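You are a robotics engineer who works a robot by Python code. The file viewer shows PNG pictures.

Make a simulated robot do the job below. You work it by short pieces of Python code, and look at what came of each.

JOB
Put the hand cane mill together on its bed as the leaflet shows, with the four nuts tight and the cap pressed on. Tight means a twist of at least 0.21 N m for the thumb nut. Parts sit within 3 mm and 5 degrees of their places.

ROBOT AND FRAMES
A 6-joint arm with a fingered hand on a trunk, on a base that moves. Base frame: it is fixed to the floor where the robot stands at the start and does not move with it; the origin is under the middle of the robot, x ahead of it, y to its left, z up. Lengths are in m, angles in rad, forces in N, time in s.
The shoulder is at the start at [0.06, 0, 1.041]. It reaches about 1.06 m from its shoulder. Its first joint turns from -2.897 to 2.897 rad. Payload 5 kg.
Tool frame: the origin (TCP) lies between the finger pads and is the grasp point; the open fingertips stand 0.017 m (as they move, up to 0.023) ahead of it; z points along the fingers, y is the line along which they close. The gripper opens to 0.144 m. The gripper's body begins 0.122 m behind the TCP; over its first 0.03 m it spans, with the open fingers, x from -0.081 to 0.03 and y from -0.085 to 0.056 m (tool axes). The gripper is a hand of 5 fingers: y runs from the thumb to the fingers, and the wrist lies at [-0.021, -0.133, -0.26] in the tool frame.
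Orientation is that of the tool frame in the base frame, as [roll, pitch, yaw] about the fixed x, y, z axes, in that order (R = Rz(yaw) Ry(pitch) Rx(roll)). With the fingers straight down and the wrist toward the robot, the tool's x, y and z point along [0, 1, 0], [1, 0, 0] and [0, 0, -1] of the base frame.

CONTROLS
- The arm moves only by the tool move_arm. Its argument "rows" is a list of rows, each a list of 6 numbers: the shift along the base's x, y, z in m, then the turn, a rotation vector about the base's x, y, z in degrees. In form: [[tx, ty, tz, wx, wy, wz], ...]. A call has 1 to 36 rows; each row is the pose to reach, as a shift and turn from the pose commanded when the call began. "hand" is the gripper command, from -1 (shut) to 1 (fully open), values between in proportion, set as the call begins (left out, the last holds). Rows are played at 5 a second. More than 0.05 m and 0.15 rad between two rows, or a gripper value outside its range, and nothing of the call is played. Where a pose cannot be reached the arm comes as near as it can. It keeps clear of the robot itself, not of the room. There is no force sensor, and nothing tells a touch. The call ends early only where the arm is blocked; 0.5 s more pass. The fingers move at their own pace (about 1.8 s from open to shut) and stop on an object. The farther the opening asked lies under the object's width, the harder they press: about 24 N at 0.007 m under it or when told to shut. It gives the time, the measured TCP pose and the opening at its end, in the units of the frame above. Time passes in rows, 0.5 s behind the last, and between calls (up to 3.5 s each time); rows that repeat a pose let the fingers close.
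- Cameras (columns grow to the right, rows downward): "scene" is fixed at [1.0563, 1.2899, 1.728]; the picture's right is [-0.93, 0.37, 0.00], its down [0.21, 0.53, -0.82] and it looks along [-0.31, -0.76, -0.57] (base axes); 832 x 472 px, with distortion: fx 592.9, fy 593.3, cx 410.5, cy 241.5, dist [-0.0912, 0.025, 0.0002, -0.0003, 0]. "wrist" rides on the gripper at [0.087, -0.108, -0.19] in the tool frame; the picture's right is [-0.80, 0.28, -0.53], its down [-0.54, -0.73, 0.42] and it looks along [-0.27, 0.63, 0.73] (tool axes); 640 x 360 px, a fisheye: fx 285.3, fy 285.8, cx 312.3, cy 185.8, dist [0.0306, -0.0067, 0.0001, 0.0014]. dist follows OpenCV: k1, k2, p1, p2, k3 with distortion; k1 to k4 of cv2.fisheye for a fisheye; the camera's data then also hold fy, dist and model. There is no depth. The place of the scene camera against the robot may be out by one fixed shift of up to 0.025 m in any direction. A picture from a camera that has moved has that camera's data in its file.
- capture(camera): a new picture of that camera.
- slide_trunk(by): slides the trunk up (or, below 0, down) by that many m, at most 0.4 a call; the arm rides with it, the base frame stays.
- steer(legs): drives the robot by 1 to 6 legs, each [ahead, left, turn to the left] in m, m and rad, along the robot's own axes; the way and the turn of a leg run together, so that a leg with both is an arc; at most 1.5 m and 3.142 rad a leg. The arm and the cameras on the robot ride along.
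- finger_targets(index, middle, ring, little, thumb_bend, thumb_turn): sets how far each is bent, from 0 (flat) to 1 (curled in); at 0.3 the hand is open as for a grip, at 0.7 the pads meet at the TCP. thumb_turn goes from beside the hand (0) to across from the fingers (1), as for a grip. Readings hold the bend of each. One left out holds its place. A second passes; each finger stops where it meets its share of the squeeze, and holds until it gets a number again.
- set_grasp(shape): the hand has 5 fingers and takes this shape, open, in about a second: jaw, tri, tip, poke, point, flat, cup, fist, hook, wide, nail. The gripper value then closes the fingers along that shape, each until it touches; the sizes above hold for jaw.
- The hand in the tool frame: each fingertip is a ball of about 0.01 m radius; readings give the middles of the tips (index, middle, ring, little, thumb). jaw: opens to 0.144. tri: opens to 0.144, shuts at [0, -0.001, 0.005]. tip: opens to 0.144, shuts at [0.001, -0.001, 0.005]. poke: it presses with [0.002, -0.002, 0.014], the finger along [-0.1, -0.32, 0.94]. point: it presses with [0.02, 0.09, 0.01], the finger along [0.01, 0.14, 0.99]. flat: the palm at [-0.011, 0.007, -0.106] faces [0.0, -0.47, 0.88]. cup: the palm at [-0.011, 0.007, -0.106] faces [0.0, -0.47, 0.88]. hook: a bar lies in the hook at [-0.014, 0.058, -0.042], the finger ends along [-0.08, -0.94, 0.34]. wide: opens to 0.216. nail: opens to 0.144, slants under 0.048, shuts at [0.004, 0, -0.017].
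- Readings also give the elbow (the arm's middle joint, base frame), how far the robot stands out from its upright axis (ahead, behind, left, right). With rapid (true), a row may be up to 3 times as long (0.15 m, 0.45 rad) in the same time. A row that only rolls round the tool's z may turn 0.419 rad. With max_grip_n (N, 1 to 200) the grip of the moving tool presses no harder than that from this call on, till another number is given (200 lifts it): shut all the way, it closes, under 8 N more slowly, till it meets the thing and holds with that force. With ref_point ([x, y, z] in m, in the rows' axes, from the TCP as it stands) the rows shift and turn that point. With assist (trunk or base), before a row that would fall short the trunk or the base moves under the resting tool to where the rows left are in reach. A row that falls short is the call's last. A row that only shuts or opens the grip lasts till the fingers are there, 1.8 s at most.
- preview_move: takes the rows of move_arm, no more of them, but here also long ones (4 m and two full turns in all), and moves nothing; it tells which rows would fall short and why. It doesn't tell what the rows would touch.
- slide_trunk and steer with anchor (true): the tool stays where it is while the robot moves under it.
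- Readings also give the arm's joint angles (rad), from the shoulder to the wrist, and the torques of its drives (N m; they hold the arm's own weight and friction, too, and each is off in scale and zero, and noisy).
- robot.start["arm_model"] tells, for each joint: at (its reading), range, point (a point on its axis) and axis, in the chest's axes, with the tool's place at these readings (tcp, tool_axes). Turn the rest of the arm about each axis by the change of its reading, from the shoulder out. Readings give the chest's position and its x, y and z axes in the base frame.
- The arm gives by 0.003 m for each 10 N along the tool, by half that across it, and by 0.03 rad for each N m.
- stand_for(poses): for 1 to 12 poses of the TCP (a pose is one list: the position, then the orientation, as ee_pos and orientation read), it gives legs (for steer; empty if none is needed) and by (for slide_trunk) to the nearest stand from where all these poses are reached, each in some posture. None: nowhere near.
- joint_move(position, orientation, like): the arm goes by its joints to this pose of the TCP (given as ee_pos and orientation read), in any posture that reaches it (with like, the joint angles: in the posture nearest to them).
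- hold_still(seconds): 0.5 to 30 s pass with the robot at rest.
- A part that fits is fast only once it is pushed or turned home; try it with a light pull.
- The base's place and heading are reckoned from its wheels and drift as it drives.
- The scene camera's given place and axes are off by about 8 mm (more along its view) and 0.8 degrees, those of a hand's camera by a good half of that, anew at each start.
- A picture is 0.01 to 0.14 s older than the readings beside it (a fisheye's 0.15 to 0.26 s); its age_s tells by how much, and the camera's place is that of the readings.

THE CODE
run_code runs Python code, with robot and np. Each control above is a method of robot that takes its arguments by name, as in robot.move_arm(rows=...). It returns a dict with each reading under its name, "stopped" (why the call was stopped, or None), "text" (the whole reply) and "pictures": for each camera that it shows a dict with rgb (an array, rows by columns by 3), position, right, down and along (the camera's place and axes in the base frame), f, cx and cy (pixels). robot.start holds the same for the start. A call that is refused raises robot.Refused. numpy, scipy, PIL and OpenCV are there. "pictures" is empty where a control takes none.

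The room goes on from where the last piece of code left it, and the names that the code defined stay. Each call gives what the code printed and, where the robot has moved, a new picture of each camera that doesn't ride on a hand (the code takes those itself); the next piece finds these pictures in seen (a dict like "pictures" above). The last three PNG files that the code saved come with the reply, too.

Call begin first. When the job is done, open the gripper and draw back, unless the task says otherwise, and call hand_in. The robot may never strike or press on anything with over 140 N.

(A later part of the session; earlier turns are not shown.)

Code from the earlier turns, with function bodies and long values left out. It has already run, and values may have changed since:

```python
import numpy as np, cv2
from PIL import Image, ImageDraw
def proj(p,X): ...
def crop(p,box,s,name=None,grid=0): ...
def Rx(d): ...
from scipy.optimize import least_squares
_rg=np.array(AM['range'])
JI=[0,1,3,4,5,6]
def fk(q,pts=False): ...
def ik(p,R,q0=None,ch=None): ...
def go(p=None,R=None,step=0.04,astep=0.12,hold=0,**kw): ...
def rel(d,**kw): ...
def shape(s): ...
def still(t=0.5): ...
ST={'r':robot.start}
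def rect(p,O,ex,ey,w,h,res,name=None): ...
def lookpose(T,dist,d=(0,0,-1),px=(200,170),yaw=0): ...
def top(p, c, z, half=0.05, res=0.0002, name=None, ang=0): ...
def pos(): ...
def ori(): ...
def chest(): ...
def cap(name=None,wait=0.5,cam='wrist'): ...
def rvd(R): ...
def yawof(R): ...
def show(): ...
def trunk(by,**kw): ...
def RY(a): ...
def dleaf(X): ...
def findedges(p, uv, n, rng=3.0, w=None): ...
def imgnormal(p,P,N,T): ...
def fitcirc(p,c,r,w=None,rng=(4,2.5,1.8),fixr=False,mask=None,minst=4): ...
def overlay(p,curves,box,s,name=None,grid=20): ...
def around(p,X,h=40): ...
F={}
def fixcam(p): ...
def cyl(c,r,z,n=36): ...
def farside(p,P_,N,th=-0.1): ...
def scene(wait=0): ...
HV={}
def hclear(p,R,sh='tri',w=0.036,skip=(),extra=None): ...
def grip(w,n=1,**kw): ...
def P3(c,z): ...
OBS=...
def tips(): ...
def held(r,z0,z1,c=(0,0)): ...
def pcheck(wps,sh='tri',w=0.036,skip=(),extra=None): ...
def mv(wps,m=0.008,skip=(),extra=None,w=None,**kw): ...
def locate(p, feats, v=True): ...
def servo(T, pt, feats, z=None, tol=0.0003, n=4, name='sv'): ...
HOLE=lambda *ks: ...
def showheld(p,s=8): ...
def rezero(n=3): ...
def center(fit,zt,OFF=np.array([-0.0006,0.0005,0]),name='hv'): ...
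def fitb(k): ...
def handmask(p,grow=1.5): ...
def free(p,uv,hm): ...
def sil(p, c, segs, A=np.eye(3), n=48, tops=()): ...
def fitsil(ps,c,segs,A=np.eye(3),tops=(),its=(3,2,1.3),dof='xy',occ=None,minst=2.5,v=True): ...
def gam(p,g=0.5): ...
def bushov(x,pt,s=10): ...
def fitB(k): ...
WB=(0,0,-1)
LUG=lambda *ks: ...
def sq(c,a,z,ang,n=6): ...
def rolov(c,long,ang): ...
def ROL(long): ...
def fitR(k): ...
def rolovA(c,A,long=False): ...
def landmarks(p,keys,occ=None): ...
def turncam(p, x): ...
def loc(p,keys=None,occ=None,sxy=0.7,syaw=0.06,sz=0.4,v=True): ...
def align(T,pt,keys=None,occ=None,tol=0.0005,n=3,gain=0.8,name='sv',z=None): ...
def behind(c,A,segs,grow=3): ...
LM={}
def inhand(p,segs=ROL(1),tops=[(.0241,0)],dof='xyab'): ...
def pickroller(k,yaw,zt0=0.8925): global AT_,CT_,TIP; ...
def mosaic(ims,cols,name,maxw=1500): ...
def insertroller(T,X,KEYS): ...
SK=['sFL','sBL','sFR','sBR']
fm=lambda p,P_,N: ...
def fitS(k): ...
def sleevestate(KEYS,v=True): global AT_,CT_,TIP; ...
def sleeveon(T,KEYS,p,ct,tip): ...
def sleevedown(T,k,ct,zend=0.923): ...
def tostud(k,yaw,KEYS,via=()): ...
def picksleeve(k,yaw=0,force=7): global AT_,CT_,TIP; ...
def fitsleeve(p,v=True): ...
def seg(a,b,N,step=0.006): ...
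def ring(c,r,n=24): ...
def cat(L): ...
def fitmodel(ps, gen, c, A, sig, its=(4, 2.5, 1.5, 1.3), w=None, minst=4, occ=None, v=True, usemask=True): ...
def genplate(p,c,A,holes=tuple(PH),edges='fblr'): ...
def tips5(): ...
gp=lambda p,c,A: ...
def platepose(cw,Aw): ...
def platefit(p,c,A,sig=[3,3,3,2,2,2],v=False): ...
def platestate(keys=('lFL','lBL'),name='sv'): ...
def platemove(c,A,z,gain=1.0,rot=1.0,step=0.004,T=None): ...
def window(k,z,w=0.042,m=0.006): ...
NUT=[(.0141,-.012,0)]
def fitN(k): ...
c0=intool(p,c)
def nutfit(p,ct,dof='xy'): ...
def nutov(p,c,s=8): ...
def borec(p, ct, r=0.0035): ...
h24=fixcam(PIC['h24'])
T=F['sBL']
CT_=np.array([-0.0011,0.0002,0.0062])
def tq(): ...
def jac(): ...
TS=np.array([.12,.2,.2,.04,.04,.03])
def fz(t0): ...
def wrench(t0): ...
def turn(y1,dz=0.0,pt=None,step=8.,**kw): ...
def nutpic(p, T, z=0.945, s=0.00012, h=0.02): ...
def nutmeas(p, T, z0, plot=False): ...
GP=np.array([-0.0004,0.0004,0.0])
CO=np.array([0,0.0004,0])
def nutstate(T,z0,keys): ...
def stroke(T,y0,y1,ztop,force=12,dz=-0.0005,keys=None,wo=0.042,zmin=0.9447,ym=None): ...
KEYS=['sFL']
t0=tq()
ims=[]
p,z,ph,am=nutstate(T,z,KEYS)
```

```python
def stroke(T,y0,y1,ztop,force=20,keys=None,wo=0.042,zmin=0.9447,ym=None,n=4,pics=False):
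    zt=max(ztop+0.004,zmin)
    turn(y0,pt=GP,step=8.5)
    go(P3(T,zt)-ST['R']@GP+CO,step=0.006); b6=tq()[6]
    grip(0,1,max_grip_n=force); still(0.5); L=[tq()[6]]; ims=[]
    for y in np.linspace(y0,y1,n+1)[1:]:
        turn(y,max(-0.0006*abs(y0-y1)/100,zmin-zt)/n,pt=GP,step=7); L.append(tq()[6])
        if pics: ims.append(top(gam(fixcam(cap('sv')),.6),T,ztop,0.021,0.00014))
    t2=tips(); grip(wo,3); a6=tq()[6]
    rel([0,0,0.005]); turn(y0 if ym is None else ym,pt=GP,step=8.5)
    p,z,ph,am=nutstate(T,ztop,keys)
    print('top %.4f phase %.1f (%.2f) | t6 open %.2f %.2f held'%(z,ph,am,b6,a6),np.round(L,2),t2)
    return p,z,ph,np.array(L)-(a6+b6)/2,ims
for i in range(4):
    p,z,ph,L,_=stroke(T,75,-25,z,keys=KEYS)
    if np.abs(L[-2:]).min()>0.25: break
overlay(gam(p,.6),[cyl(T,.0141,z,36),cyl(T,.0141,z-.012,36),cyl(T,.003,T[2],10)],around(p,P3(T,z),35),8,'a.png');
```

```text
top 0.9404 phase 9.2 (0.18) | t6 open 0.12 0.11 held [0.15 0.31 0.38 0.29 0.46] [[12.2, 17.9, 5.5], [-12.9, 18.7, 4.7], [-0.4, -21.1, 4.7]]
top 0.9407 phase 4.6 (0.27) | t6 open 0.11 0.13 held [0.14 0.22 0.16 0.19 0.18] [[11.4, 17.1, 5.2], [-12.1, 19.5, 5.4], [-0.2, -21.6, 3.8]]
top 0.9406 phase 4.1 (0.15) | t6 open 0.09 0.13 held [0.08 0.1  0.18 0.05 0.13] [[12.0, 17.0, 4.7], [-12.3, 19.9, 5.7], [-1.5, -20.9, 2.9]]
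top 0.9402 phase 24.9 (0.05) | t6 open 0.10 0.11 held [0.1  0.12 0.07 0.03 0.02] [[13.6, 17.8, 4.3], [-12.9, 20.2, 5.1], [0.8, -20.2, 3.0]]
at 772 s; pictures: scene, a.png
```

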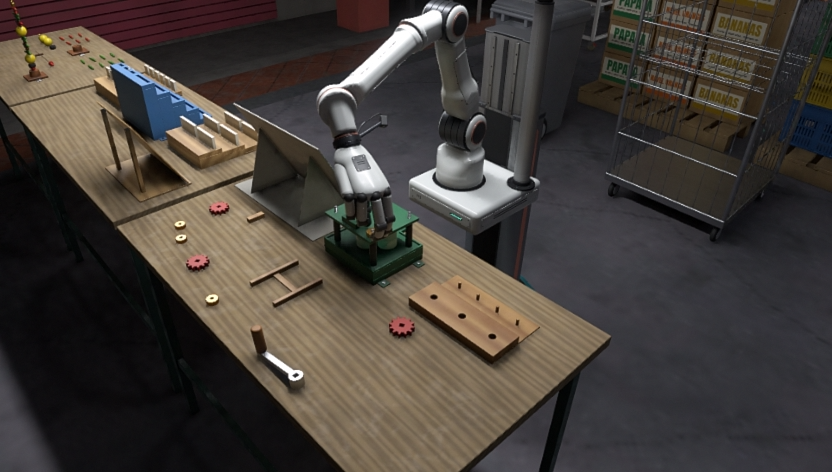

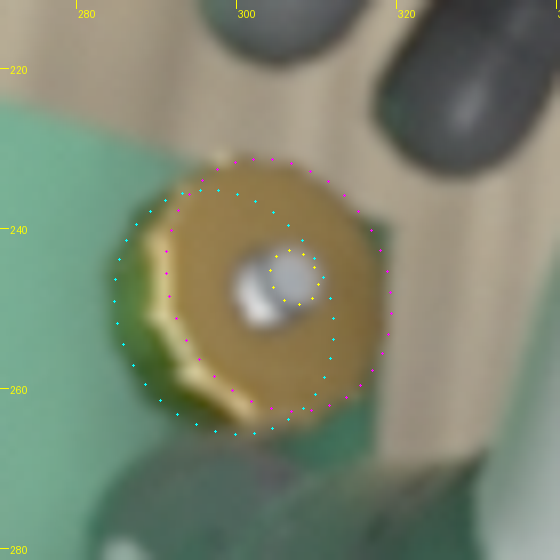

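```python
def nutmeas(p,T,z0,v=False):
    hm=handmask(p); zs=z0; dr=0
    for it,g in enumerate((3,2,1.5)):
        c=P3(T,zs); P_,N,T_=sil(p,c,NUT,n=120); uv,n=imgnormal(p,P_+c,N,T_); ok=free(p,uv,hm)
        e,st=findedges(p,uv[ok],n[ok],g,(0,0,1)); k=st>3; e,n,Pk,Nk=e[k],n[ok][k],P_[ok][k],N[ok][k]; a=np.arctan2(Nk[:,1],Nk[:,0])
        rim=(np.abs(Pk[:,2]+.006)>.0059)*1.
        s=least_squares(lambda x:((proj(p,Pk+c+[0,0,x[0]*1e-3]+Nk*1e-3*(x[3]+rim*(x[1]*np.cos(12*a)+x[2]*np.sin(12*a)))[:,None])-e)*n).sum(1),[0,0,0.,0],loss='cauchy',f_scale=.35); zs+=s.x[0]*1e-3
    if v: print('dr',s.x[3],'res',np.median(np.abs(s.fun)))
    return zs,np.degrees(np.arctan2(s.x[2],s.x[1]))/12%30,np.hypot(s.x[1],s.x[2]),len(e)
print(nutmeas(p,T,0.94,True))
print('free nut',nutmeas(h24,h24['tp']+h24['tR']@c0,0.8115,True))
c,r,res,fr=fitcirc(p,T,.003,WB,rng=(2.5,1.8,1.3),fixr=False,minst=2,mask=lambda P_,N,uv:farside(p,P_,N,-0.3)); print(c-T,r,res,fr)
mv([(ST['p']+[0,0,0.05],None)],skip=('nBL','sBL','SBL','top'))
p_,R_=lookpose(P3(T,0.935),0.33,(0.25,-1,-0.33),(200,190),-40); print(p_)
mv([(np.array([0.68,0.0,1.03]),RY(0)),(p_+[0,0,.03],R_),(p_,R_)],m=0.02); p=loc(fixcam(cap('c13')),SK); sc=scene()
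mosaic([overlay(gam(p,.7),[cyl(T,.0141,z,24) for z in(0.9385,0.9265)]+[cyl(T,.003,T[2],10)],around(p,P3(T,.933),26),14),overlay(gam(sc,.7),[cyl(T,.0141,0.9385,16),cyl(T,.0141,0.9265,16)],around(sc,T,16),22)],2,'a.png')
```

```text
dr 0.48647414332100314 res 0.15273424907471816
(np.float64(0.9391764929880714), np.float64(23.471378444906215), np.float64(0.22167170951047482), 96)
dr 0.21549027846081628 res 0.2842098150707886
free nut (np.float64(0.8113355874061227), np.float64(25.371277763691296), np.float64(0.14303783111556276), 127)
[-0. -0.  0.] 0.003012198203324054 0.08927724085310325 0.6875
[ 0.596  -0.0157  1.0162]
Traceback (most recent call last):
  File "code105", line 16, in <module>
    mv([(np.array([0.68,0.0,1.03]),RY(0)),(p_+[0,0,.03],R_),(p_,R_)],m=0.02); p=loc(fixcam(cap('c13')),SK); sc=scene()
    ~~^^^^^^^^^^^^^^^^^^^^^^^^^^^^^^^^^^^^^^^^^^^^^^^^^^^^^^^^^^^^^^^^^^^^^^
Stop: unsafe ((0.0392, 'RCs'), 0.0184, 0.141, 0.78, 1.89, array([-1.01,  0.57,  0.  ,  1.47, -2.35,  2.86,  0.52]))
at 773 s; pictures: scene
```

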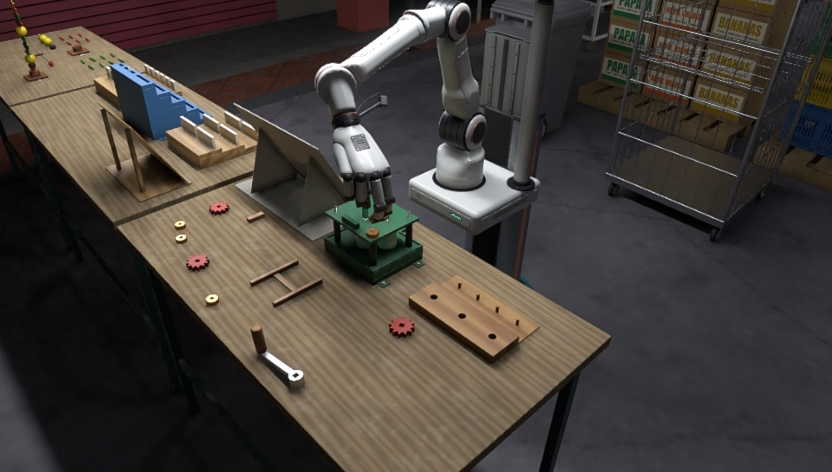

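```python
z=0.9392; mv([(P3(T,0.952)-ST['R']@GP,None)],skip=('nBL','sBL','SBL','top'),m=0.004); allims=[]
for i in range(3):
    p,z,ph,L,ims=stroke(T,75,-25,z,keys=KEYS,n=5,pics=True); allims+=ims
    if L[-2:].min()>0.3: break
mosaic(allims,5,'a.png',1250)
```

```text
top 0.9388 phase 13.8 (0.26) | t6 open 0.08 0.12 held [0.18 0.23 0.17 0.1  0.05 0.08] [[11.9, 19.0, 4.3], [-13.0, 19.1, 5.3], [0.3, -20.5, 3.9]]
top 0.9384 phase 13.0 (0.24) | t6 open 0.10 0.14 held [0.1  0.06 0.09 0.15 0.11 0.04] [[13.9, 15.6, 6.2], [-13.4, 19.0, 5.3], [-1.4, -21.8, 4.2]]
top 0.9387 phase 1.2 (0.22) | t6 open 0.09 0.06 held [0.07 0.09 0.03 0.04 0.24 0.37] [[12.0, 10.7, 3.3], [-12.5, 14.5, 3.7], [-11.1, -9.7, -0.9]]
at 824 s; pictures: scene, a.png
```

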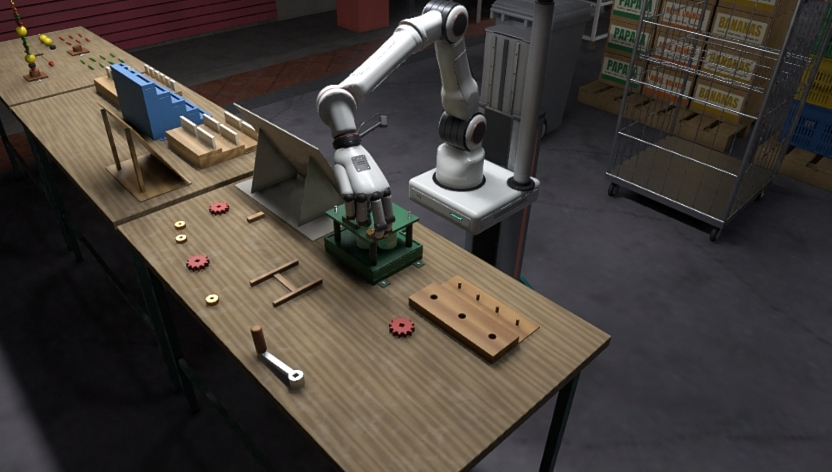

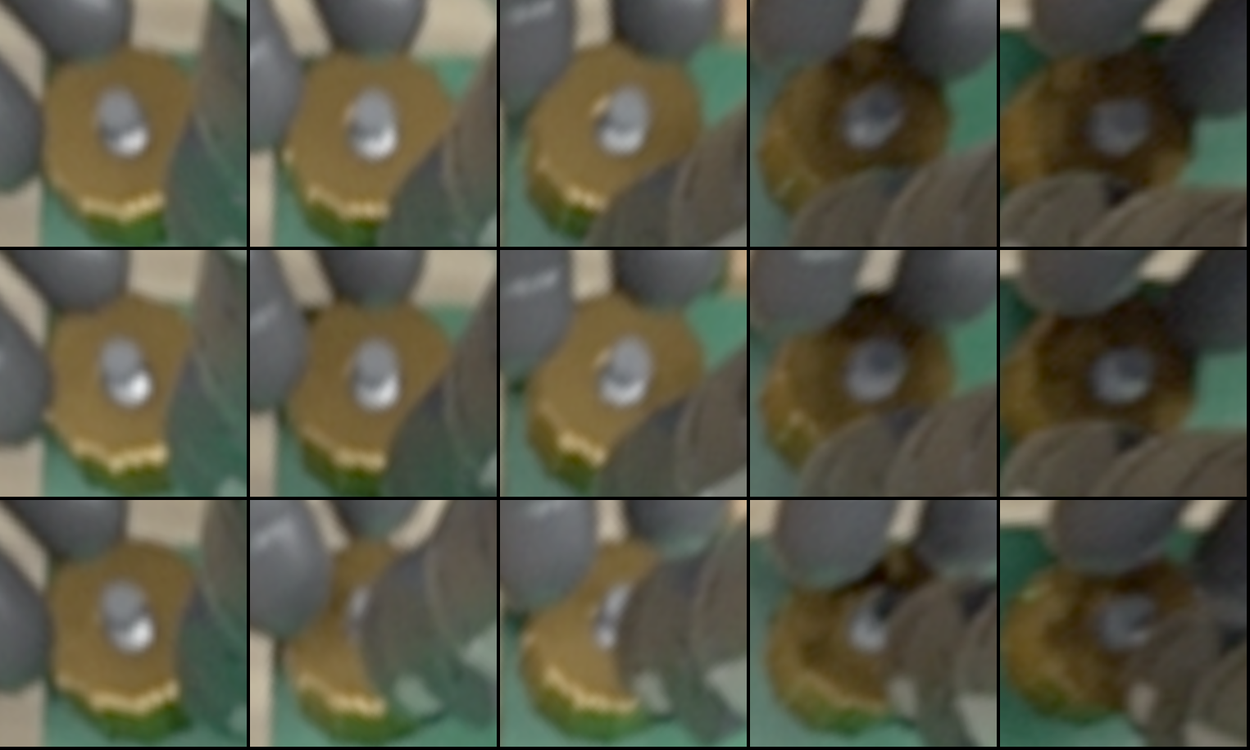

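```python
z=0.9386
turn(62,pt=GP); grip(0.036,2)
go(P3(T,0.946)-ST['R']@GP+CO,step=0.004); t0=tq()
for i in range(7):
    rel([0,0,-0.001]); f=fz(t0); print('cmd %.1f meas %.1f F %.1f'%(ST['p'][2]*1e3,pos()[2]*1e3,f),tips())
    if f>2.5: break
p=fixcam(cap('sv')); sc=scene()
mosaic([crop(gam(p,.6),(260,200,350,290),7),crop(gam(sc,.7),around(sc,T,22),14)],2,'a.png')
```

```text
cmd 945.0 meas 944.5 F 0.3 [[12.1, 27.6, 5.7], [-11.7, 27.8, 6.3], [-0.2, -28.5, 3.8]]
cmd 944.0 meas 944.4 F 1.6 [[12.1, 27.6, 5.7], [-11.7, 27.8, 6.3], [-0.2, -28.5, 3.8]]
cmd 943.0 meas 944.9 F 5.2 [[12.1, 27.6, 5.7], [-11.7, 27.8, 6.3], [-0.3, -29.6, 4.7]]
at 828 s; pictures: scene, a.png
```

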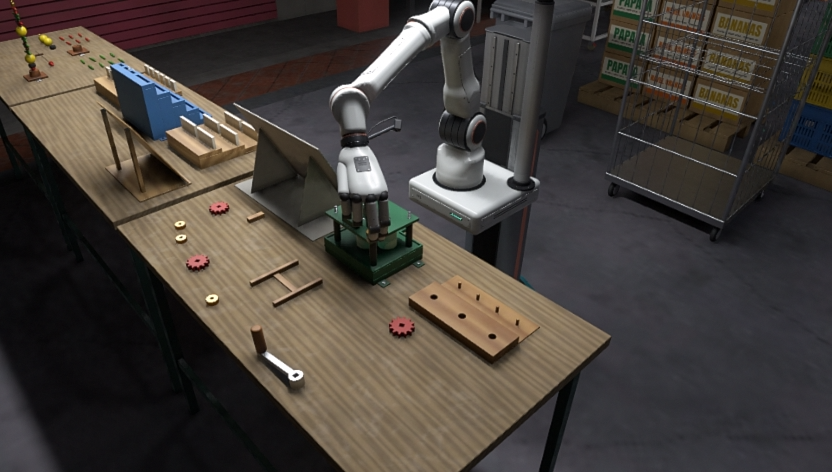

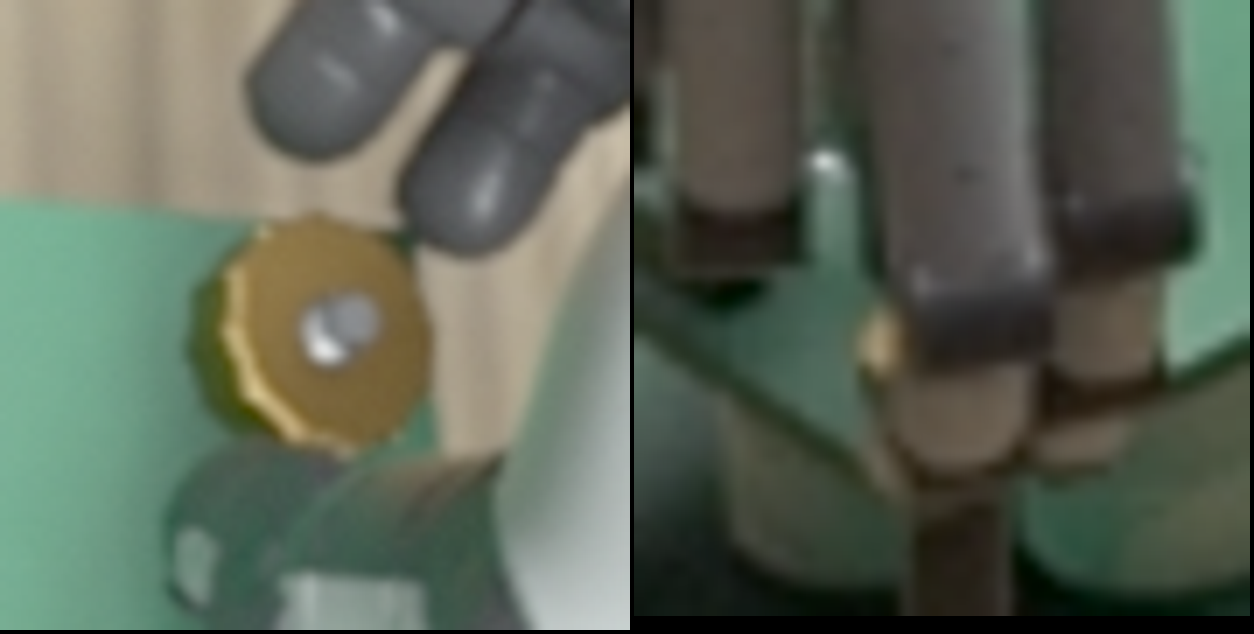

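```python
rel([0,0,0.0012]); b=tq(); print(b)
grip(0,1,max_grip_n=14); still(0.5); print(tq(),tips()); ims=[]
for y in range(59,34,-3):
    turn(y,pt=GP); print(y,'t6 %.2f'%tq()[6],tips())
    if y in(59,53,47,41,35): ims.append(top(gam(fixcam(cap('sv')),.6),T,z,0.021,0.00014))
    if ST['r']['fingertips'][4][1]>-0.018: break
grip(0.042,3); print(tq())
mosaic(ims,5,'a.png',1500)
```

```text
[  0.39 -19.09   0.02 -16.69   1.9   -0.05   0.09]
[  0.57 -19.96   0.01 -17.54   2.05  -0.31   0.07] [[13.5, 17.4, 5.7], [-12.7, 19.2, 5.1], [0.2, -22.3, 3.8]]
59 t6 0.14 [[13.5, 17.4, 5.7], [-12.7, 19.2, 5.1], [-0.9, -22.5, 3.7]]
56 t6 0.08 [[13.5, 17.4, 5.7], [-12.7, 19.2, 5.1], [-2.0, -22.0, 4.2]]
53 t6 0.10 [[13.5, 17.4, 5.7], [-13.2, 19.3, 5.5], [-2.0, -22.0, 4.2]]
50 t6 0.28 [[13.4, 17.4, 4.7], [-12.3, 19.3, 4.2], [-2.0, -22.0, 4.2]]
47 t6 0.25 [[13.1, 16.6, 5.6], [-12.0, 20.3, 5.6], [-2.0, -22.0, 4.2]]
44 t6 -0.19 [[12.0, 15.4, 5.0], [-12.8, 20.6, 5.0], [3.3, -20.0, 4.3]]
41 t6 -0.23 [[11.5, 15.4, 5.2], [-12.8, 20.6, 5.0], [3.6, -19.9, 4.4]]
38 t6 -0.31 [[11.5, 15.4, 5.2], [-13.2, 21.4, 6.2], [1.9, -19.0, 3.9]]
35 t6 -0.32 [[11.5, 15.4, 5.2], [-13.2, 21.4, 6.2], [1.2, -20.8, 4.0]]
[  0.26 -18.4    0.03 -18.4    1.14  -1.23   0.12]
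at 840 s; pictures: scene, a.png
```

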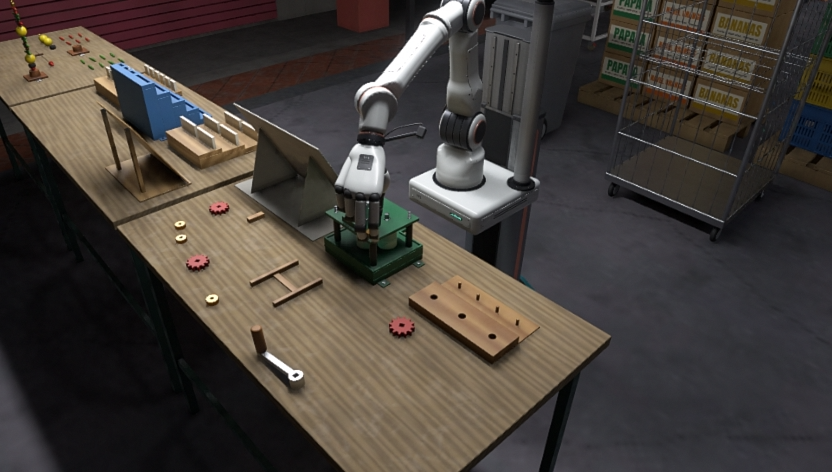

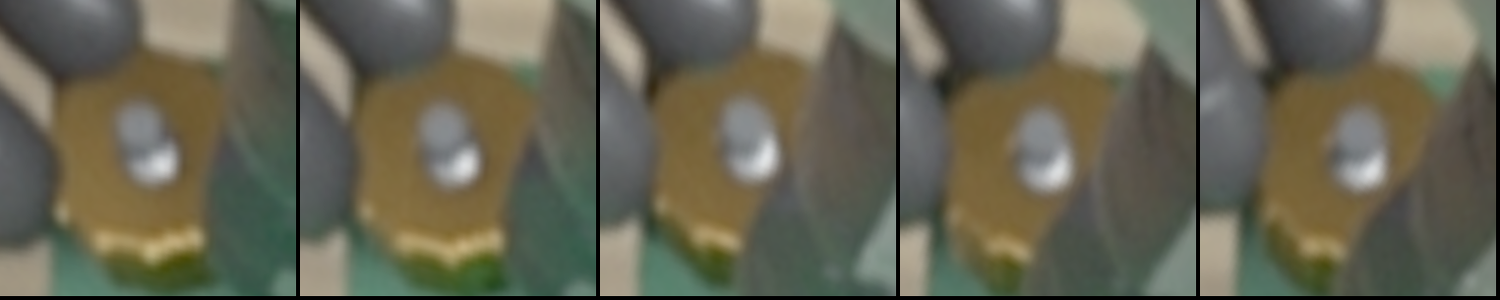

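```python
mv([(ST['p']+[0,0,0.07],None)],skip=('nBL','sBL','SBL','top'),m=0.002)
OBS['nBL']=('c',T,0.0145,0.92,0.9386)
mv([(np.array([0.75,0.12,1.12]),RY(0)),HV['+x']])
def zoomgrid(p):
    tp,tR=pos(),ori()
    im=rect(p,tp-0.09*tR[:,1]-0.11*tR[:,2],tR[:,1],tR[:,2],0.18,0.14,0.00025); im=(np.clip(im/255.,0,1)**0.55*255).astype(np.uint8)
    I=Image.fromarray(im); d=ImageDraw.Draw(I)
    for x in np.arange(-0.08,0.081,0.01):
        d.text(((x+0.09)/0.00025-8,2),'%d'%round(x*1000),fill=(255,255,0))
        for z in np.arange(-0.10,0.021,0.01):
            u,v=(x+0.09)/0.00025,(z+0.11)/0.00025; d.ellipse([u-1,v-1,u+1,v+1],fill=(255,0,255))
    for z in np.arange(-0.10,0.021,0.01): d.text((2,(z+0.11)/0.00025-5),'%d'%round(z*1000),fill=(255,255,0))
    return I
grip(0.026,3); I1=zoomgrid(scene(0.5)); print(tips())
shape('nail'); grip(0.028,5); I2=zoomgrid(scene(0.5)); print(tips())
mv([(np.array([0.75,0.1,1.1]),RY(20))])
mosaic([I1,I2],2,'a.png')
```

```text
[[11.5, 22.9, 6.1], [-12.6, 23.3, 6.4], [-0.3, -25.1, 3.8]]
[[2.2, 24.8, -16.0], [-12.6, -4.9, -66.6], [2.8, -24.6, -17.7]]
at 854 s; pictures: scene, a.png
```

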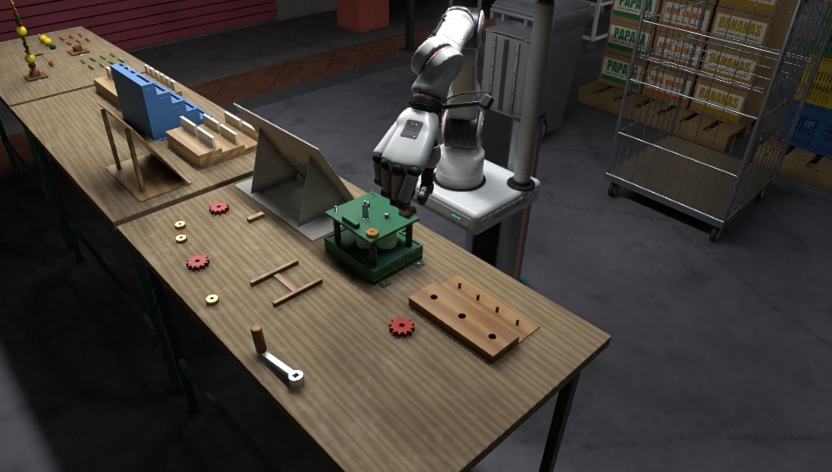

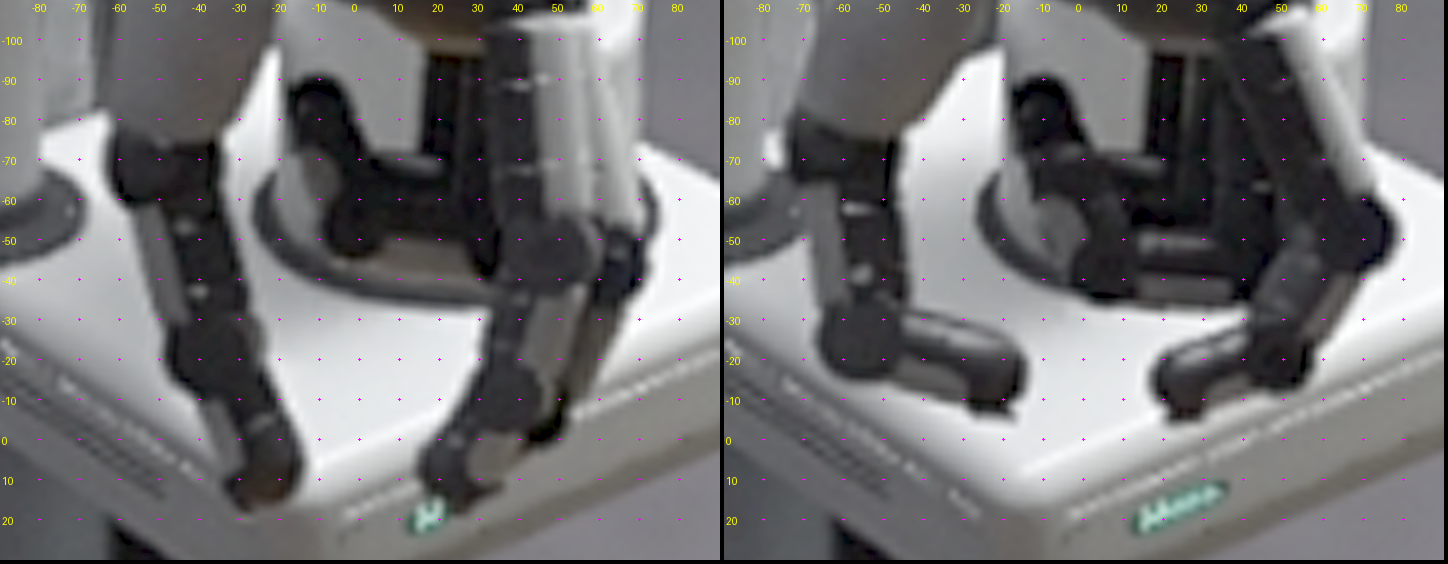

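```python
shape('tri'); grip(0.04,3)
def twist(t0,t1):
    # wrench on the nut from the change of the drive torques; tilting moments taken as small
    J=jac(); r=ori()@np.array([0,0,0.008]); A=J.T.copy(); A[:,:3]=A[:,:3]+A[:,3:]@np.array([[0,-r[2],r[1]],[r[2],0,-r[0]],[-r[1],r[0],0]])
    sg=np.array([.15,.25,.2,.05,.05,.03]); P=np.diag([1/10,1/10,1/10,1/.08,1/.08,1/3])
    M=np.vstack([A/sg[:,None],P]); w=np.linalg.lstsq(M,np.r_[(t1-t0)[JI]/sg,np.zeros(6)],rcond=None)[0]
    return w,np.sqrt(np.linalg.inv(M.T@M)[5,5])
def tqavg(n=2):
    L=[tq()]
    for i in range(n-1): still(0.5); L.append(tq())
    return np.mean(L,0)
def tighten(T,y0,dy,force,n=8,zt=0.9443,z=0.9386,tilt=0,pics=True):
    ys=np.linspace(y0,y0-dy,n+1); Rt=lambda y:RY(y)@Rx(tilt)
    pose=lambda y,dz=0:(P3(T,zt+dz)-Rt(y)@GP+CO,Rt(y))
    go(*pose(y0,0.003),step=0.006); B=[]
    for y in ys: go(*pose(y,0.003)); B.append(tq())
    B=np.array(B); B=np.array([np.polyval(np.polyfit(ys,B[:,j],2),ys) for j in range(7)]).T
    go(*pose(y0,0.003)); go(*pose(y0)); grip(0,1,max_grip_n=force); still(0.5); ims=[]; out=[]
    for i,y in enumerate(ys):
        if i: go(*pose(y))
        w,sd=twist(B[i],tqavg()); ft=tips(); out.append(-w[5])
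        print('%.0f CW twist %.2f +-%.2f'%(y,-w[5],sd),'F',w[:3].round(1),'dt6 %.2f'%(tq()-B[i])[6],ft)
        if pics and i%2==0: ims.append(top(gam(fixcam(cap('sv',wait=0)),.6),T,z,0.021,0.00014))
        if ft[2][1]>-17.5 or abs(ft[2][0])>6.5: break
    grip(0.042,3); rel([0,0,0.005])
    return out,ims
mv([(P3(T,1.0),RY(62)),(P3(T,0.952),None)],skip=('nBL','sBL','SBL','top'))
p,z,ph,am=nutstate(T,z,KEYS); print(z,ph,am)
out,ims=tighten(T,62,24,26)
turn(62,pt=GP); p,z,ph,am=nutstate(T,z,KEYS); print(z,ph,am)
mosaic(ims,5,'a.png',1500)
```

```text
0.9384082737196511 1.2831718679019073 0.2787266836702
62 CW twist 0.10 +-0.06 F [ 2.   1.3 -0.5] dt6 0.02 [[12.0, 17.0, 5.4], [-12.7, 19.0, 5.2], [0.0, -20.7, 2.9]]
59 CW twist 0.15 +-0.06 F [ 1.6  0.2 -0.1] dt6 -0.01 [[12.0, 17.0, 5.4], [-12.7, 19.0, 5.2], [-0.3, -20.2, 2.3]]
56 CW twist 0.17 +-0.06 F [4.5 0.1 0.9] dt6 -0.01 [[13.2, 18.4, 5.3], [-12.7, 19.0, 5.2], [-1.5, -21.5, 3.0]]
53 CW twist 0.23 +-0.06 F [ 4.6  0.1 -0.1] dt6 0.05 [[13.2, 18.4, 5.3], [-12.7, 19.0, 5.2], [-1.5, -21.5, 3.0]]
50 CW twist 0.27 +-0.06 F [ 3.3 -2.   1.2] dt6 0.11 [[13.2, 18.4, 5.3], [-12.7, 19.0, 5.2], [-2.4, -20.9, 2.7]]
47 CW twist 0.29 +-0.06 F [ 2.5 -1.8 -1.2] dt6 0.12 [[13.2, 18.4, 5.3], [-12.7, 19.0, 5.2], [-2.4, -20.9, 2.7]]
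44 CW twist 0.35 +-0.06 F [ 4.1  0.3 -0.6] dt6 0.19 [[13.2, 18.4, 5.3], [-12.7, 19.0, 5.2], [-1.7, -21.1, 3.3]]
41 CW twist 0.39 +-0.06 F [ 1.1  0.1 -1.7] dt6 0.25 [[13.3, 18.1, 6.1], [-12.7, 19.0, 5.2], [-1.7, -21.1, 3.3]]
38 CW twist 0.41 +-0.06 F [ 0.   0.1 -1.8] dt6 0.29 [[12.5, 18.0, 6.3], [-12.7, 19.0, 5.2], [-1.7, -21.1, 3.3]]
0.9386860305648949 14.63828035826024 0.11790250611781146
at 883 s; pictures: scene, a.png
```

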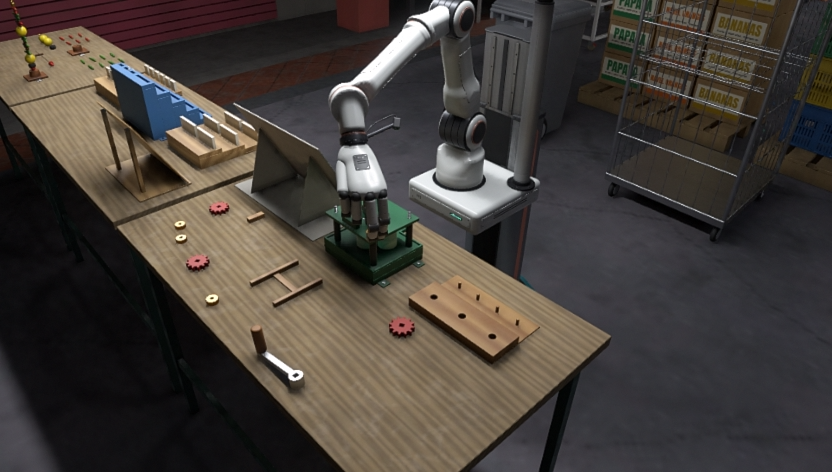

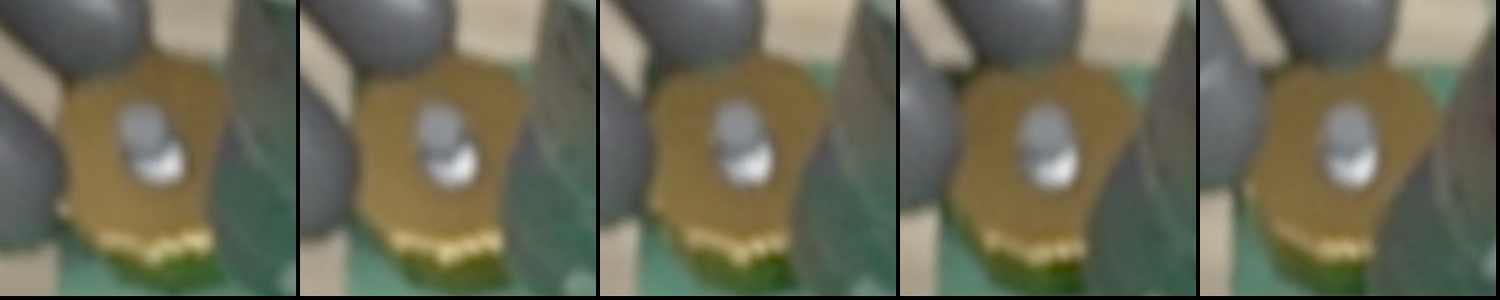

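```python
import glob, os, time
print(CT_, TS, WB, list(LM), list(F))
s=scene(); crop(s,(0,0,832,472),2,'a.png')
p=fixcam(cap('sv')); crop(gam(p,.7),(0,0,640,360),2.5,'b.png'); show(); print(chest()[0])
```

```text
[-0.0011  0.0002  0.0062] [0.12 0.2  0.2  0.04 0.04 0.03] (0, 0, -1) ['lFL', 'sFL', 'lBL', 'sBL', 'lFR', 'sFR', 'lBR', 'sBR'] ['hL', 'hC', 'hR', 'sFL', 'sBL', 'sFR', 'sBR', 'pL', 'pC', 'pR', 'pFL', 'pBL', 'pBR', 'pFR', 'gC', 'n4', 'bu2', 'bu3', 'sl1', 'sl2', 'sl3', 'sl4', 'ro1', 'ro2', 'ro3', 'bu1', 'n3', 'n1', 'n2', 'gA', 'gB', 'cap', 'wedge', 'hub', 'lFL', 'lBL', 'lFR', 'lBR', 'bL', 'bC', 'bR', 'RC', 'RR', 'RL']
t 884.0 pos [ 0.7043 -0.0877  0.9477] err mm [-0.2 -0.5 -1.6] rot err [ 0.16 -0.02  0.09] yaw 62.1 w 0.042 q [-0.12  0.14  0.    1.84  0.42  1.03 -1.62] 
[ 0.1248 -0.2719  0.9921]
at 884 s; pictures: scene, a.png, b.png
```

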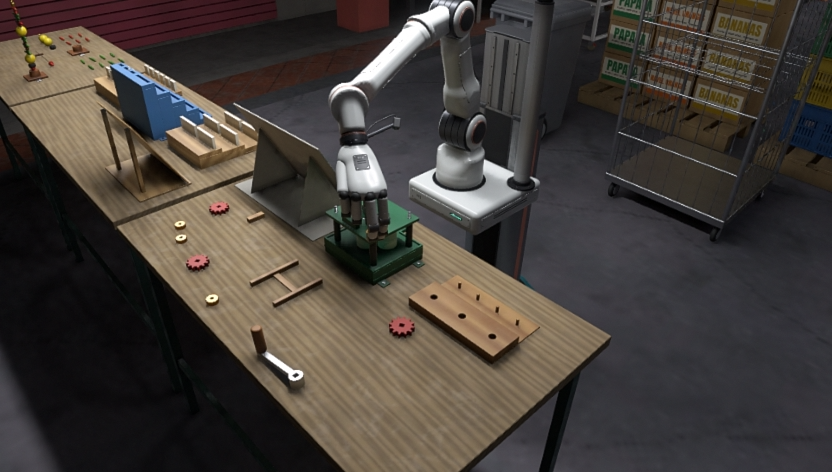

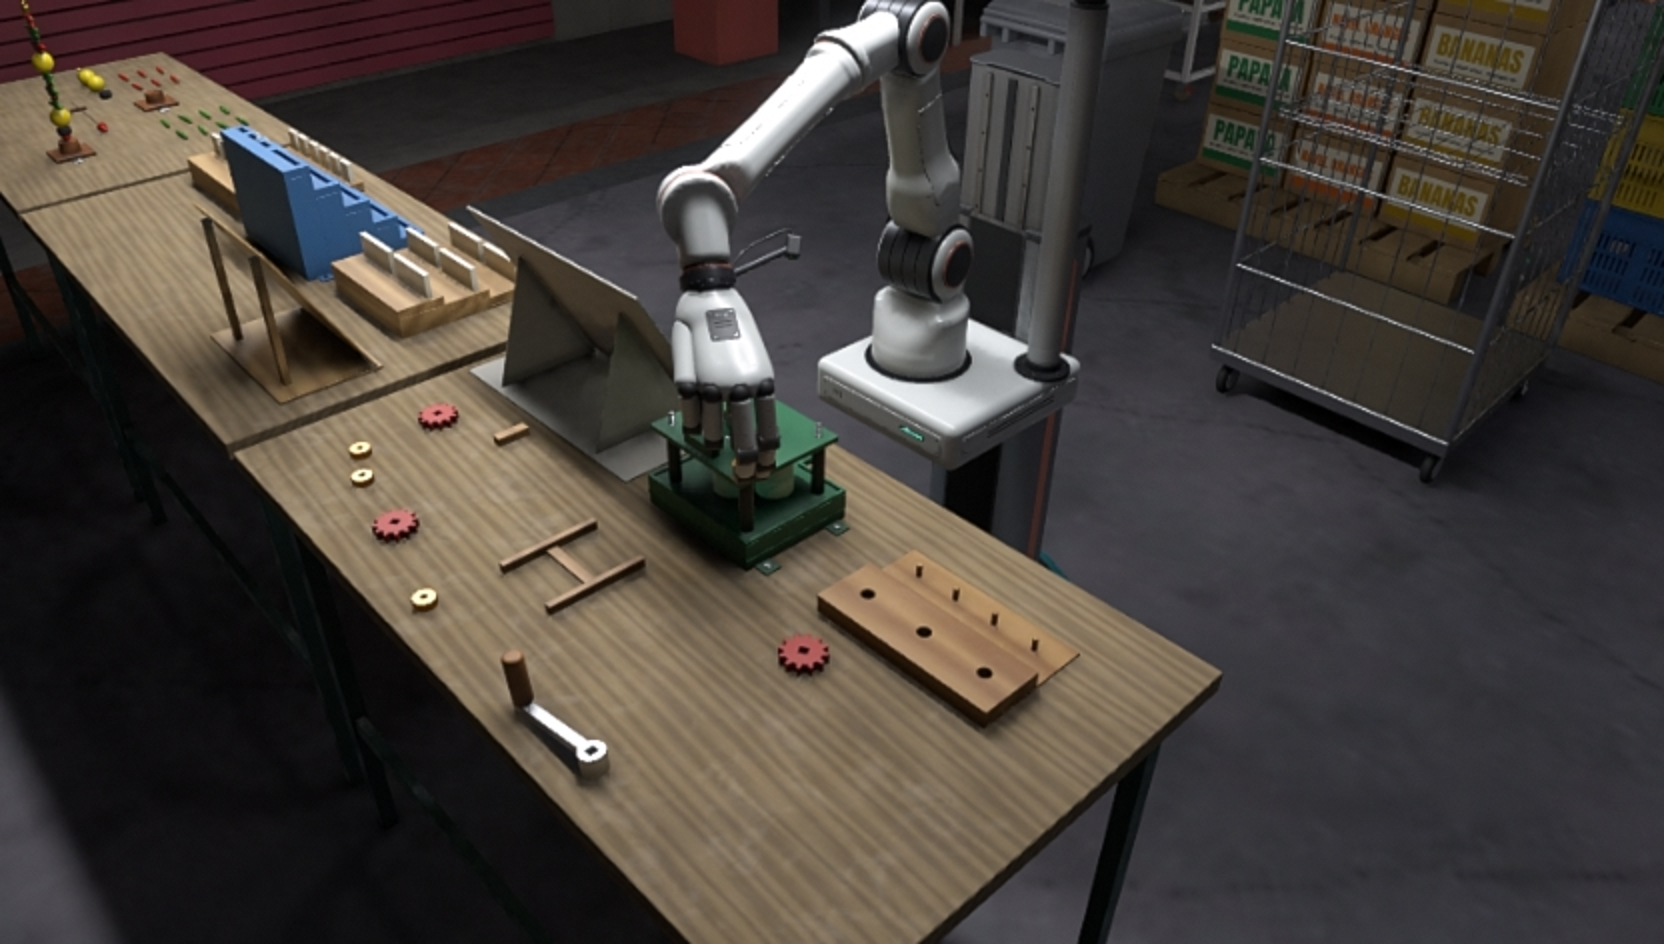

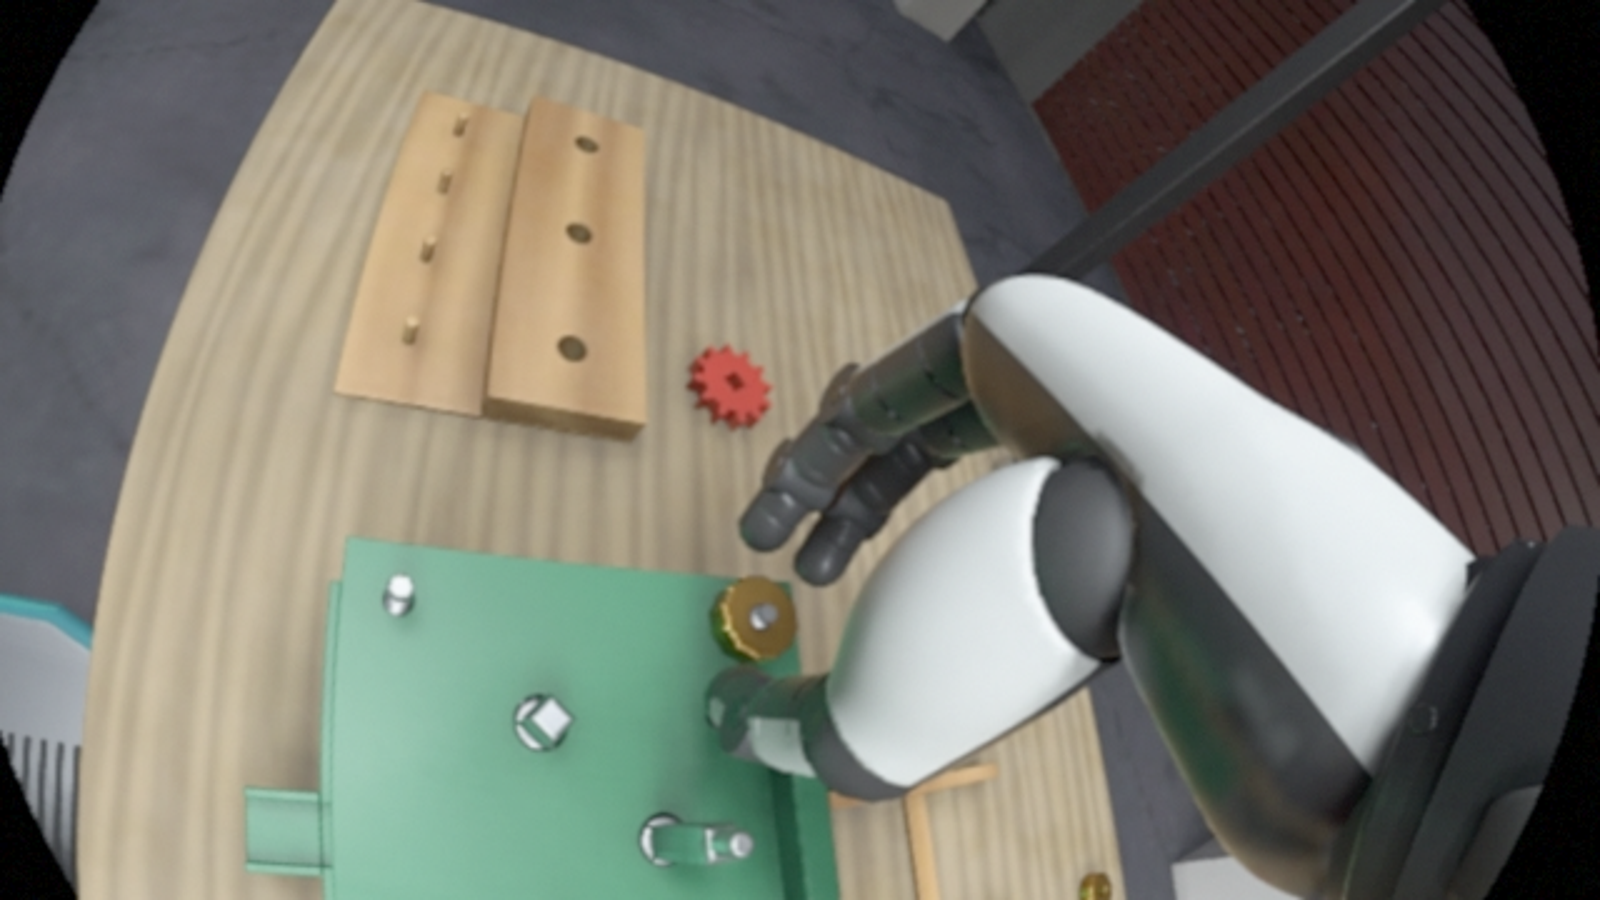

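```python
rel([0,0,0.05],step=0.02)
for k in ['n3','n2','n1','gB','gA','gC']:
    for y in (0,-15,-30,15):
        out=[]
        for dz in (0,-0.08,0.1,0.18):
            c,Cx=chest(); q,e=ik(P3(F[k],0.8175),RY(y),q0=[0,0.8,0,1.2,0,1.0,-0.9],ch=(c+[0,0,dz],Cx))
            _,_,P=fk(q,True); P=P@Cx.T+c+[0,0,dz]; A=np.vstack([np.linspace(P[3],P[5],12),np.linspace(P[5],P[6],3)])
            out.append((dz,round(float(e),4),round(float(q[3]),2),round(float(q[5]),2),round(float(dleaf(A).min()-0.06),3)))
        print(k,y,out,hclear(P3(F[k],0.8175),RY(y),'tri',0.044,('table',k)))
print(_rg)
```

```text
n3 0 [(0, 0.0, 0.74, 0.81, -0.006), (-0.08, 0.0, 0.59, 1.02, -0.03), (0.1, 0.0, 0.79, 0.63, 0.026), (0.18, 0.0, 0.73, 0.53, 0.043)] (0.051, 'batten')
n3 -15 [(0, 0.0, 0.75, 0.85, 0.011), (-0.08, 0.0, 0.6, 1.05, -0.006), (0.1, 0.0, 0.8, 0.67, 0.038), (0.18, 0.0, 0.74, 0.58, 0.054)] (0.0525, 'batten')
n3 -30 [(0, 0.0, 0.65, 1.03, 0.026), (-0.08, 0.0, 0.45, 1.24, 0.015), (0.1, 0.0, 0.7, 0.86, 0.047), (0.18, 0.0, 0.64, 0.78, 0.06)] (0.0567, 'batten')
n3 15 [(0, 0.0, 0.61, 0.93, -0.022), (-0.08, 0.0, 0.37, 1.19, -0.052), (0.1, 0.0, 0.67, 0.75, 0.012), (0.18, 0.0, 0.6, 0.67, 0.029)] (0.0538, 'batten')
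n2 0 [(0, 0.0, 0.69, 0.93, -0.025), (-0.08, 0.0, 0.51, 1.15, -0.059), (0.1, 0.0, 0.74, 0.76, 0.004), (0.18, 0.0, 0.67, 0.68, 0.017)] (0.0408, 'n1')
n2 -15 [(0, 0.0, 0.83, 0.78, -0.013), (-0.08, 0.0, 0.7, 0.97, -0.043), (0.1, 0.0, 0.87, 0.59, 0.013), (0.18, 0.0, 0.82, 0.49, 0.026)] (0.048, 'n1')
n2 -30 [(0, 0.0, 0.87, 0.77, -0.01), (-0.08, 0.0, 0.74, 0.96, -0.04), (0.1, 0.0, 0.9, 0.59, 0.019), (0.18, 0.0, 0.86, 0.49, 0.031)] (0.039, 'n1')
n2 15 [(0, 0.0009, 0.21, 1.31, -0.048), (-0.08, 0.0082, 0.21, 1.39, -0.052), (0.1, 0.0, 0.38, 1.09, -0.024), (0.18, 0.0016, 0.21, 1.06, -0.021)] (0.0321, 'n1')
n1 0 [(0, 0.0, 0.63, 1.0, -0.031), (-0.08, 0.0, 0.41, 1.23, -0.05), (0.1, 0.0, 0.69, 0.83, -0.007), (0.18, 0.0, 0.62, 0.75, 0.004)] (0.0297, 'n2')
n1 -15 [(0, 0.0, 0.81, 0.8, -0.019), (-0.08, 0.0, 0.68, 1.0, -0.044), (0.1, 0.0, 0.85, 0.62, 0.004), (0.18, 0.0, 0.8, 0.53, 0.016)] (0.0386, 'n2')
n1 -30 [(0, 0.0, 0.88, 0.74, -0.014), (-0.08, 0.0, 0.76, 0.94, -0.037), (0.1, 0.0, 0.92, 0.56, 0.009), (0.18, 0.0, 0.87, 0.46, 0.022)] (0.0474, 'n2')
n1 15 [(0, 0.0049, 0.21, 1.35, -0.049), (-0.08, 0.0121, 0.21, 1.42, -0.053), (0.1, 0.0023, 0.21, 1.22, -0.037), (0.18, 0.0057, 0.21, 1.09, -0.024)] (0.0202, 'n2')
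gB 0 [(0, 0.0, 0.93, 0.75, -0.004), (-0.08, 0.0, 0.82, 0.93, -0.034), (0.1, 0.0, 0.97, 0.57, 0.025), (0.18, 0.0, 0.93, 0.47, 0.04)] (0.0798, 'n2')
gB -15 [(0, 0.0, 1.0, 0.68, 0.001), (-0.08, 0.0, 0.9, 0.87, -0.028), (0.1, 0.0, 1.03, 0.5, 0.03), (0.18, 0.0, 0.99, 0.39, 0.043)] (0.0718, 'n2')
gB -30 [(0, 0.0, 0.98, 0.76, 0.001), (-0.08, 0.0, 0.88, 0.94, -0.028), (0.1, 0.0, 1.02, 0.59, 0.03), (0.18, 0.0, 0.98, 0.5, 0.047)] (0.0671, 'n2')
gB 15 [(0, 0.0, 0.78, 0.95, -0.013), (-0.08, 0.0, 0.64, 1.13, -0.04), (0.1, 0.0, 0.82, 0.78, 0.016), (0.18, 0.0, 0.77, 0.7, 0.031)] (0.0846, 'n2')
gA 0 [(0, 0.0, 1.34, 0.75, -0.043), (-0.08, 0.0, 1.26, 0.9, -0.043), (0.1, 0.0, 1.36, 0.6, -0.043), (0.18, 0.0, 1.33, 0.52, -0.043)] (-0.0358, 'leaf')
gA -15 [(0, 0.0, 1.44, 0.55, -0.043), (-0.08, 0.0, 1.36, 0.71, -0.043), (0.1, 0.0, 1.46, 0.38, -0.043), (0.18, 0.0, 1.43, 0.28, -0.043)] (-0.0359, 'leaf')
gA -30 [(0, 0.0, 1.49, 0.44, -0.037), (-0.08, 0.0, 1.41, 0.63, -0.037), (0.1, 0.0, 1.51, 0.24, -0.037), (0.18, 0.0, 1.48, 0.11, -0.037)] (-0.0304, 'leaf')
gA 15 [(0, 0.0, 1.19, 1.0, -0.037), (-0.08, 0.0, 1.1, 1.15, -0.037), (0.1, 0.0, 1.22, 0.86, -0.037), (0.18, 0.0, 1.18, 0.78, -0.037)] (-0.0299, 'leaf')
gC 0 [(0, 0.0, 1.6, 0.66, 0.293), (-0.08, 0.0, 1.53, 0.81, 0.284), (0.1, 0.0, 1.62, 0.52, 0.304), (0.18, 0.0, 1.59, 0.46, 0.311)] (0.0155, 'rack')
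gC -15 [(0, 0.0, 1.51, 0.9, 0.313), (-0.08, 0.0, 1.44, 1.05, 0.302), (0.1, 0.0, 1.54, 0.77, 0.326), (0.18, 0.0, 1.51, 0.69, 0.336)] (0.0168, 'rack')
gC -30 [(0, 0.0, 1.38, 1.16, 0.326), (-0.08, 0.0, 1.31, 1.3, 0.313), (0.1, 0.0, 1.41, 1.02, 0.341), (0.18, 0.0, 1.38, 0.93, 0.352)] (0.0209, 'rack')
gC 15 [(0, 0.0, 1.65, 0.46, 0.269), (-0.08, 0.0, 1.58, 0.63, 0.262), (0.1, 0.0, 1.67, 0.29, 0.278), (0.18, 0.0, 1.64, 0.23, 0.283)] (0.0168, 'rack')
[[-2.8623  2.8623]
 [-1.4661  2.0595]
 [ 0.      0.    ]
 [ 0.0349  2.5656]
 [-2.8623  2.8623]
 [-2.8623  2.8623]
 [-3.002   3.002 ]]
at 885 s; pictures: scene
```

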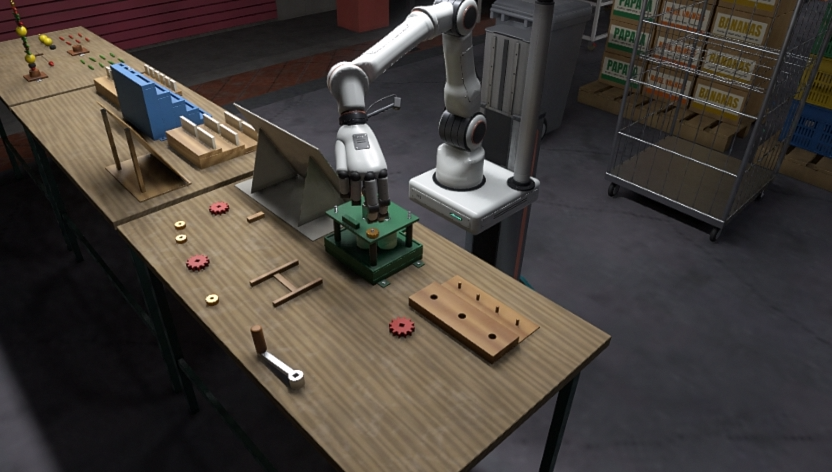

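```python
def trunkto(z,**kw):
    by=z-chest()[0][2]
    if abs(by)>0.003:
        r=trunk(float(by),**kw); 
        if r['stopped']: print('trunk:',r['stopped'])
        rezero(); ST['R']=RY(yawof(ST['R'])) if np.linalg.norm(rvd(ST['R']@RY(yawof(ST['R'])).T))<1.0 else ST['R']
    print('chest',chest()[0],'pos',pos())
trunkto(1.17)
k='n3'
wps=[((0.85,-0.13,1.12),RY(20)),(P3(F[k],0.98),RY(-18)),(P3(F[k],0.86),RY(-18))]
print(pcheck(wps,'tri',0.044))
grip(0.044,1)
mv(wps); show()
p=fixcam(cap('hv')); c=fitN(k)(p); print(c,F[k])
mosaic([overlay(gam(p,.6),[cyl(c,.0141,c[2],24),cyl(c,.0141,c[2]-.012,24),cyl(c,.004,c[2],10)],around(p,c,40),8), crop(gam(p,.7),(0,0,640,360),1.5)],2,'a.png')
```

```text
chest [ 0.1269 -0.2723  1.1684] pos [ 0.7052 -0.0876  1.1764]
((0.0366, 'n3'), 0.0, 0.085, 0.61, 1.76, array([-0.03,  1.21,  0.  ,  0.79, -0.56,  0.65,  0.46]))
t 892.7 pos [ 1.0546 -0.2722  0.8622] err mm [ 1.  -0.9  2.2] rot err [ 0.28 -0.06 -0.18] yaw -18.2 w 0.0436 q [-0.03  1.21  0.    0.79 -0.56  0.65  0.45] 
[ 1.0534 -0.2719  0.8113] [ 1.0537 -0.2713  0.8113]
at 893 s; pictures: scene, a.png
```

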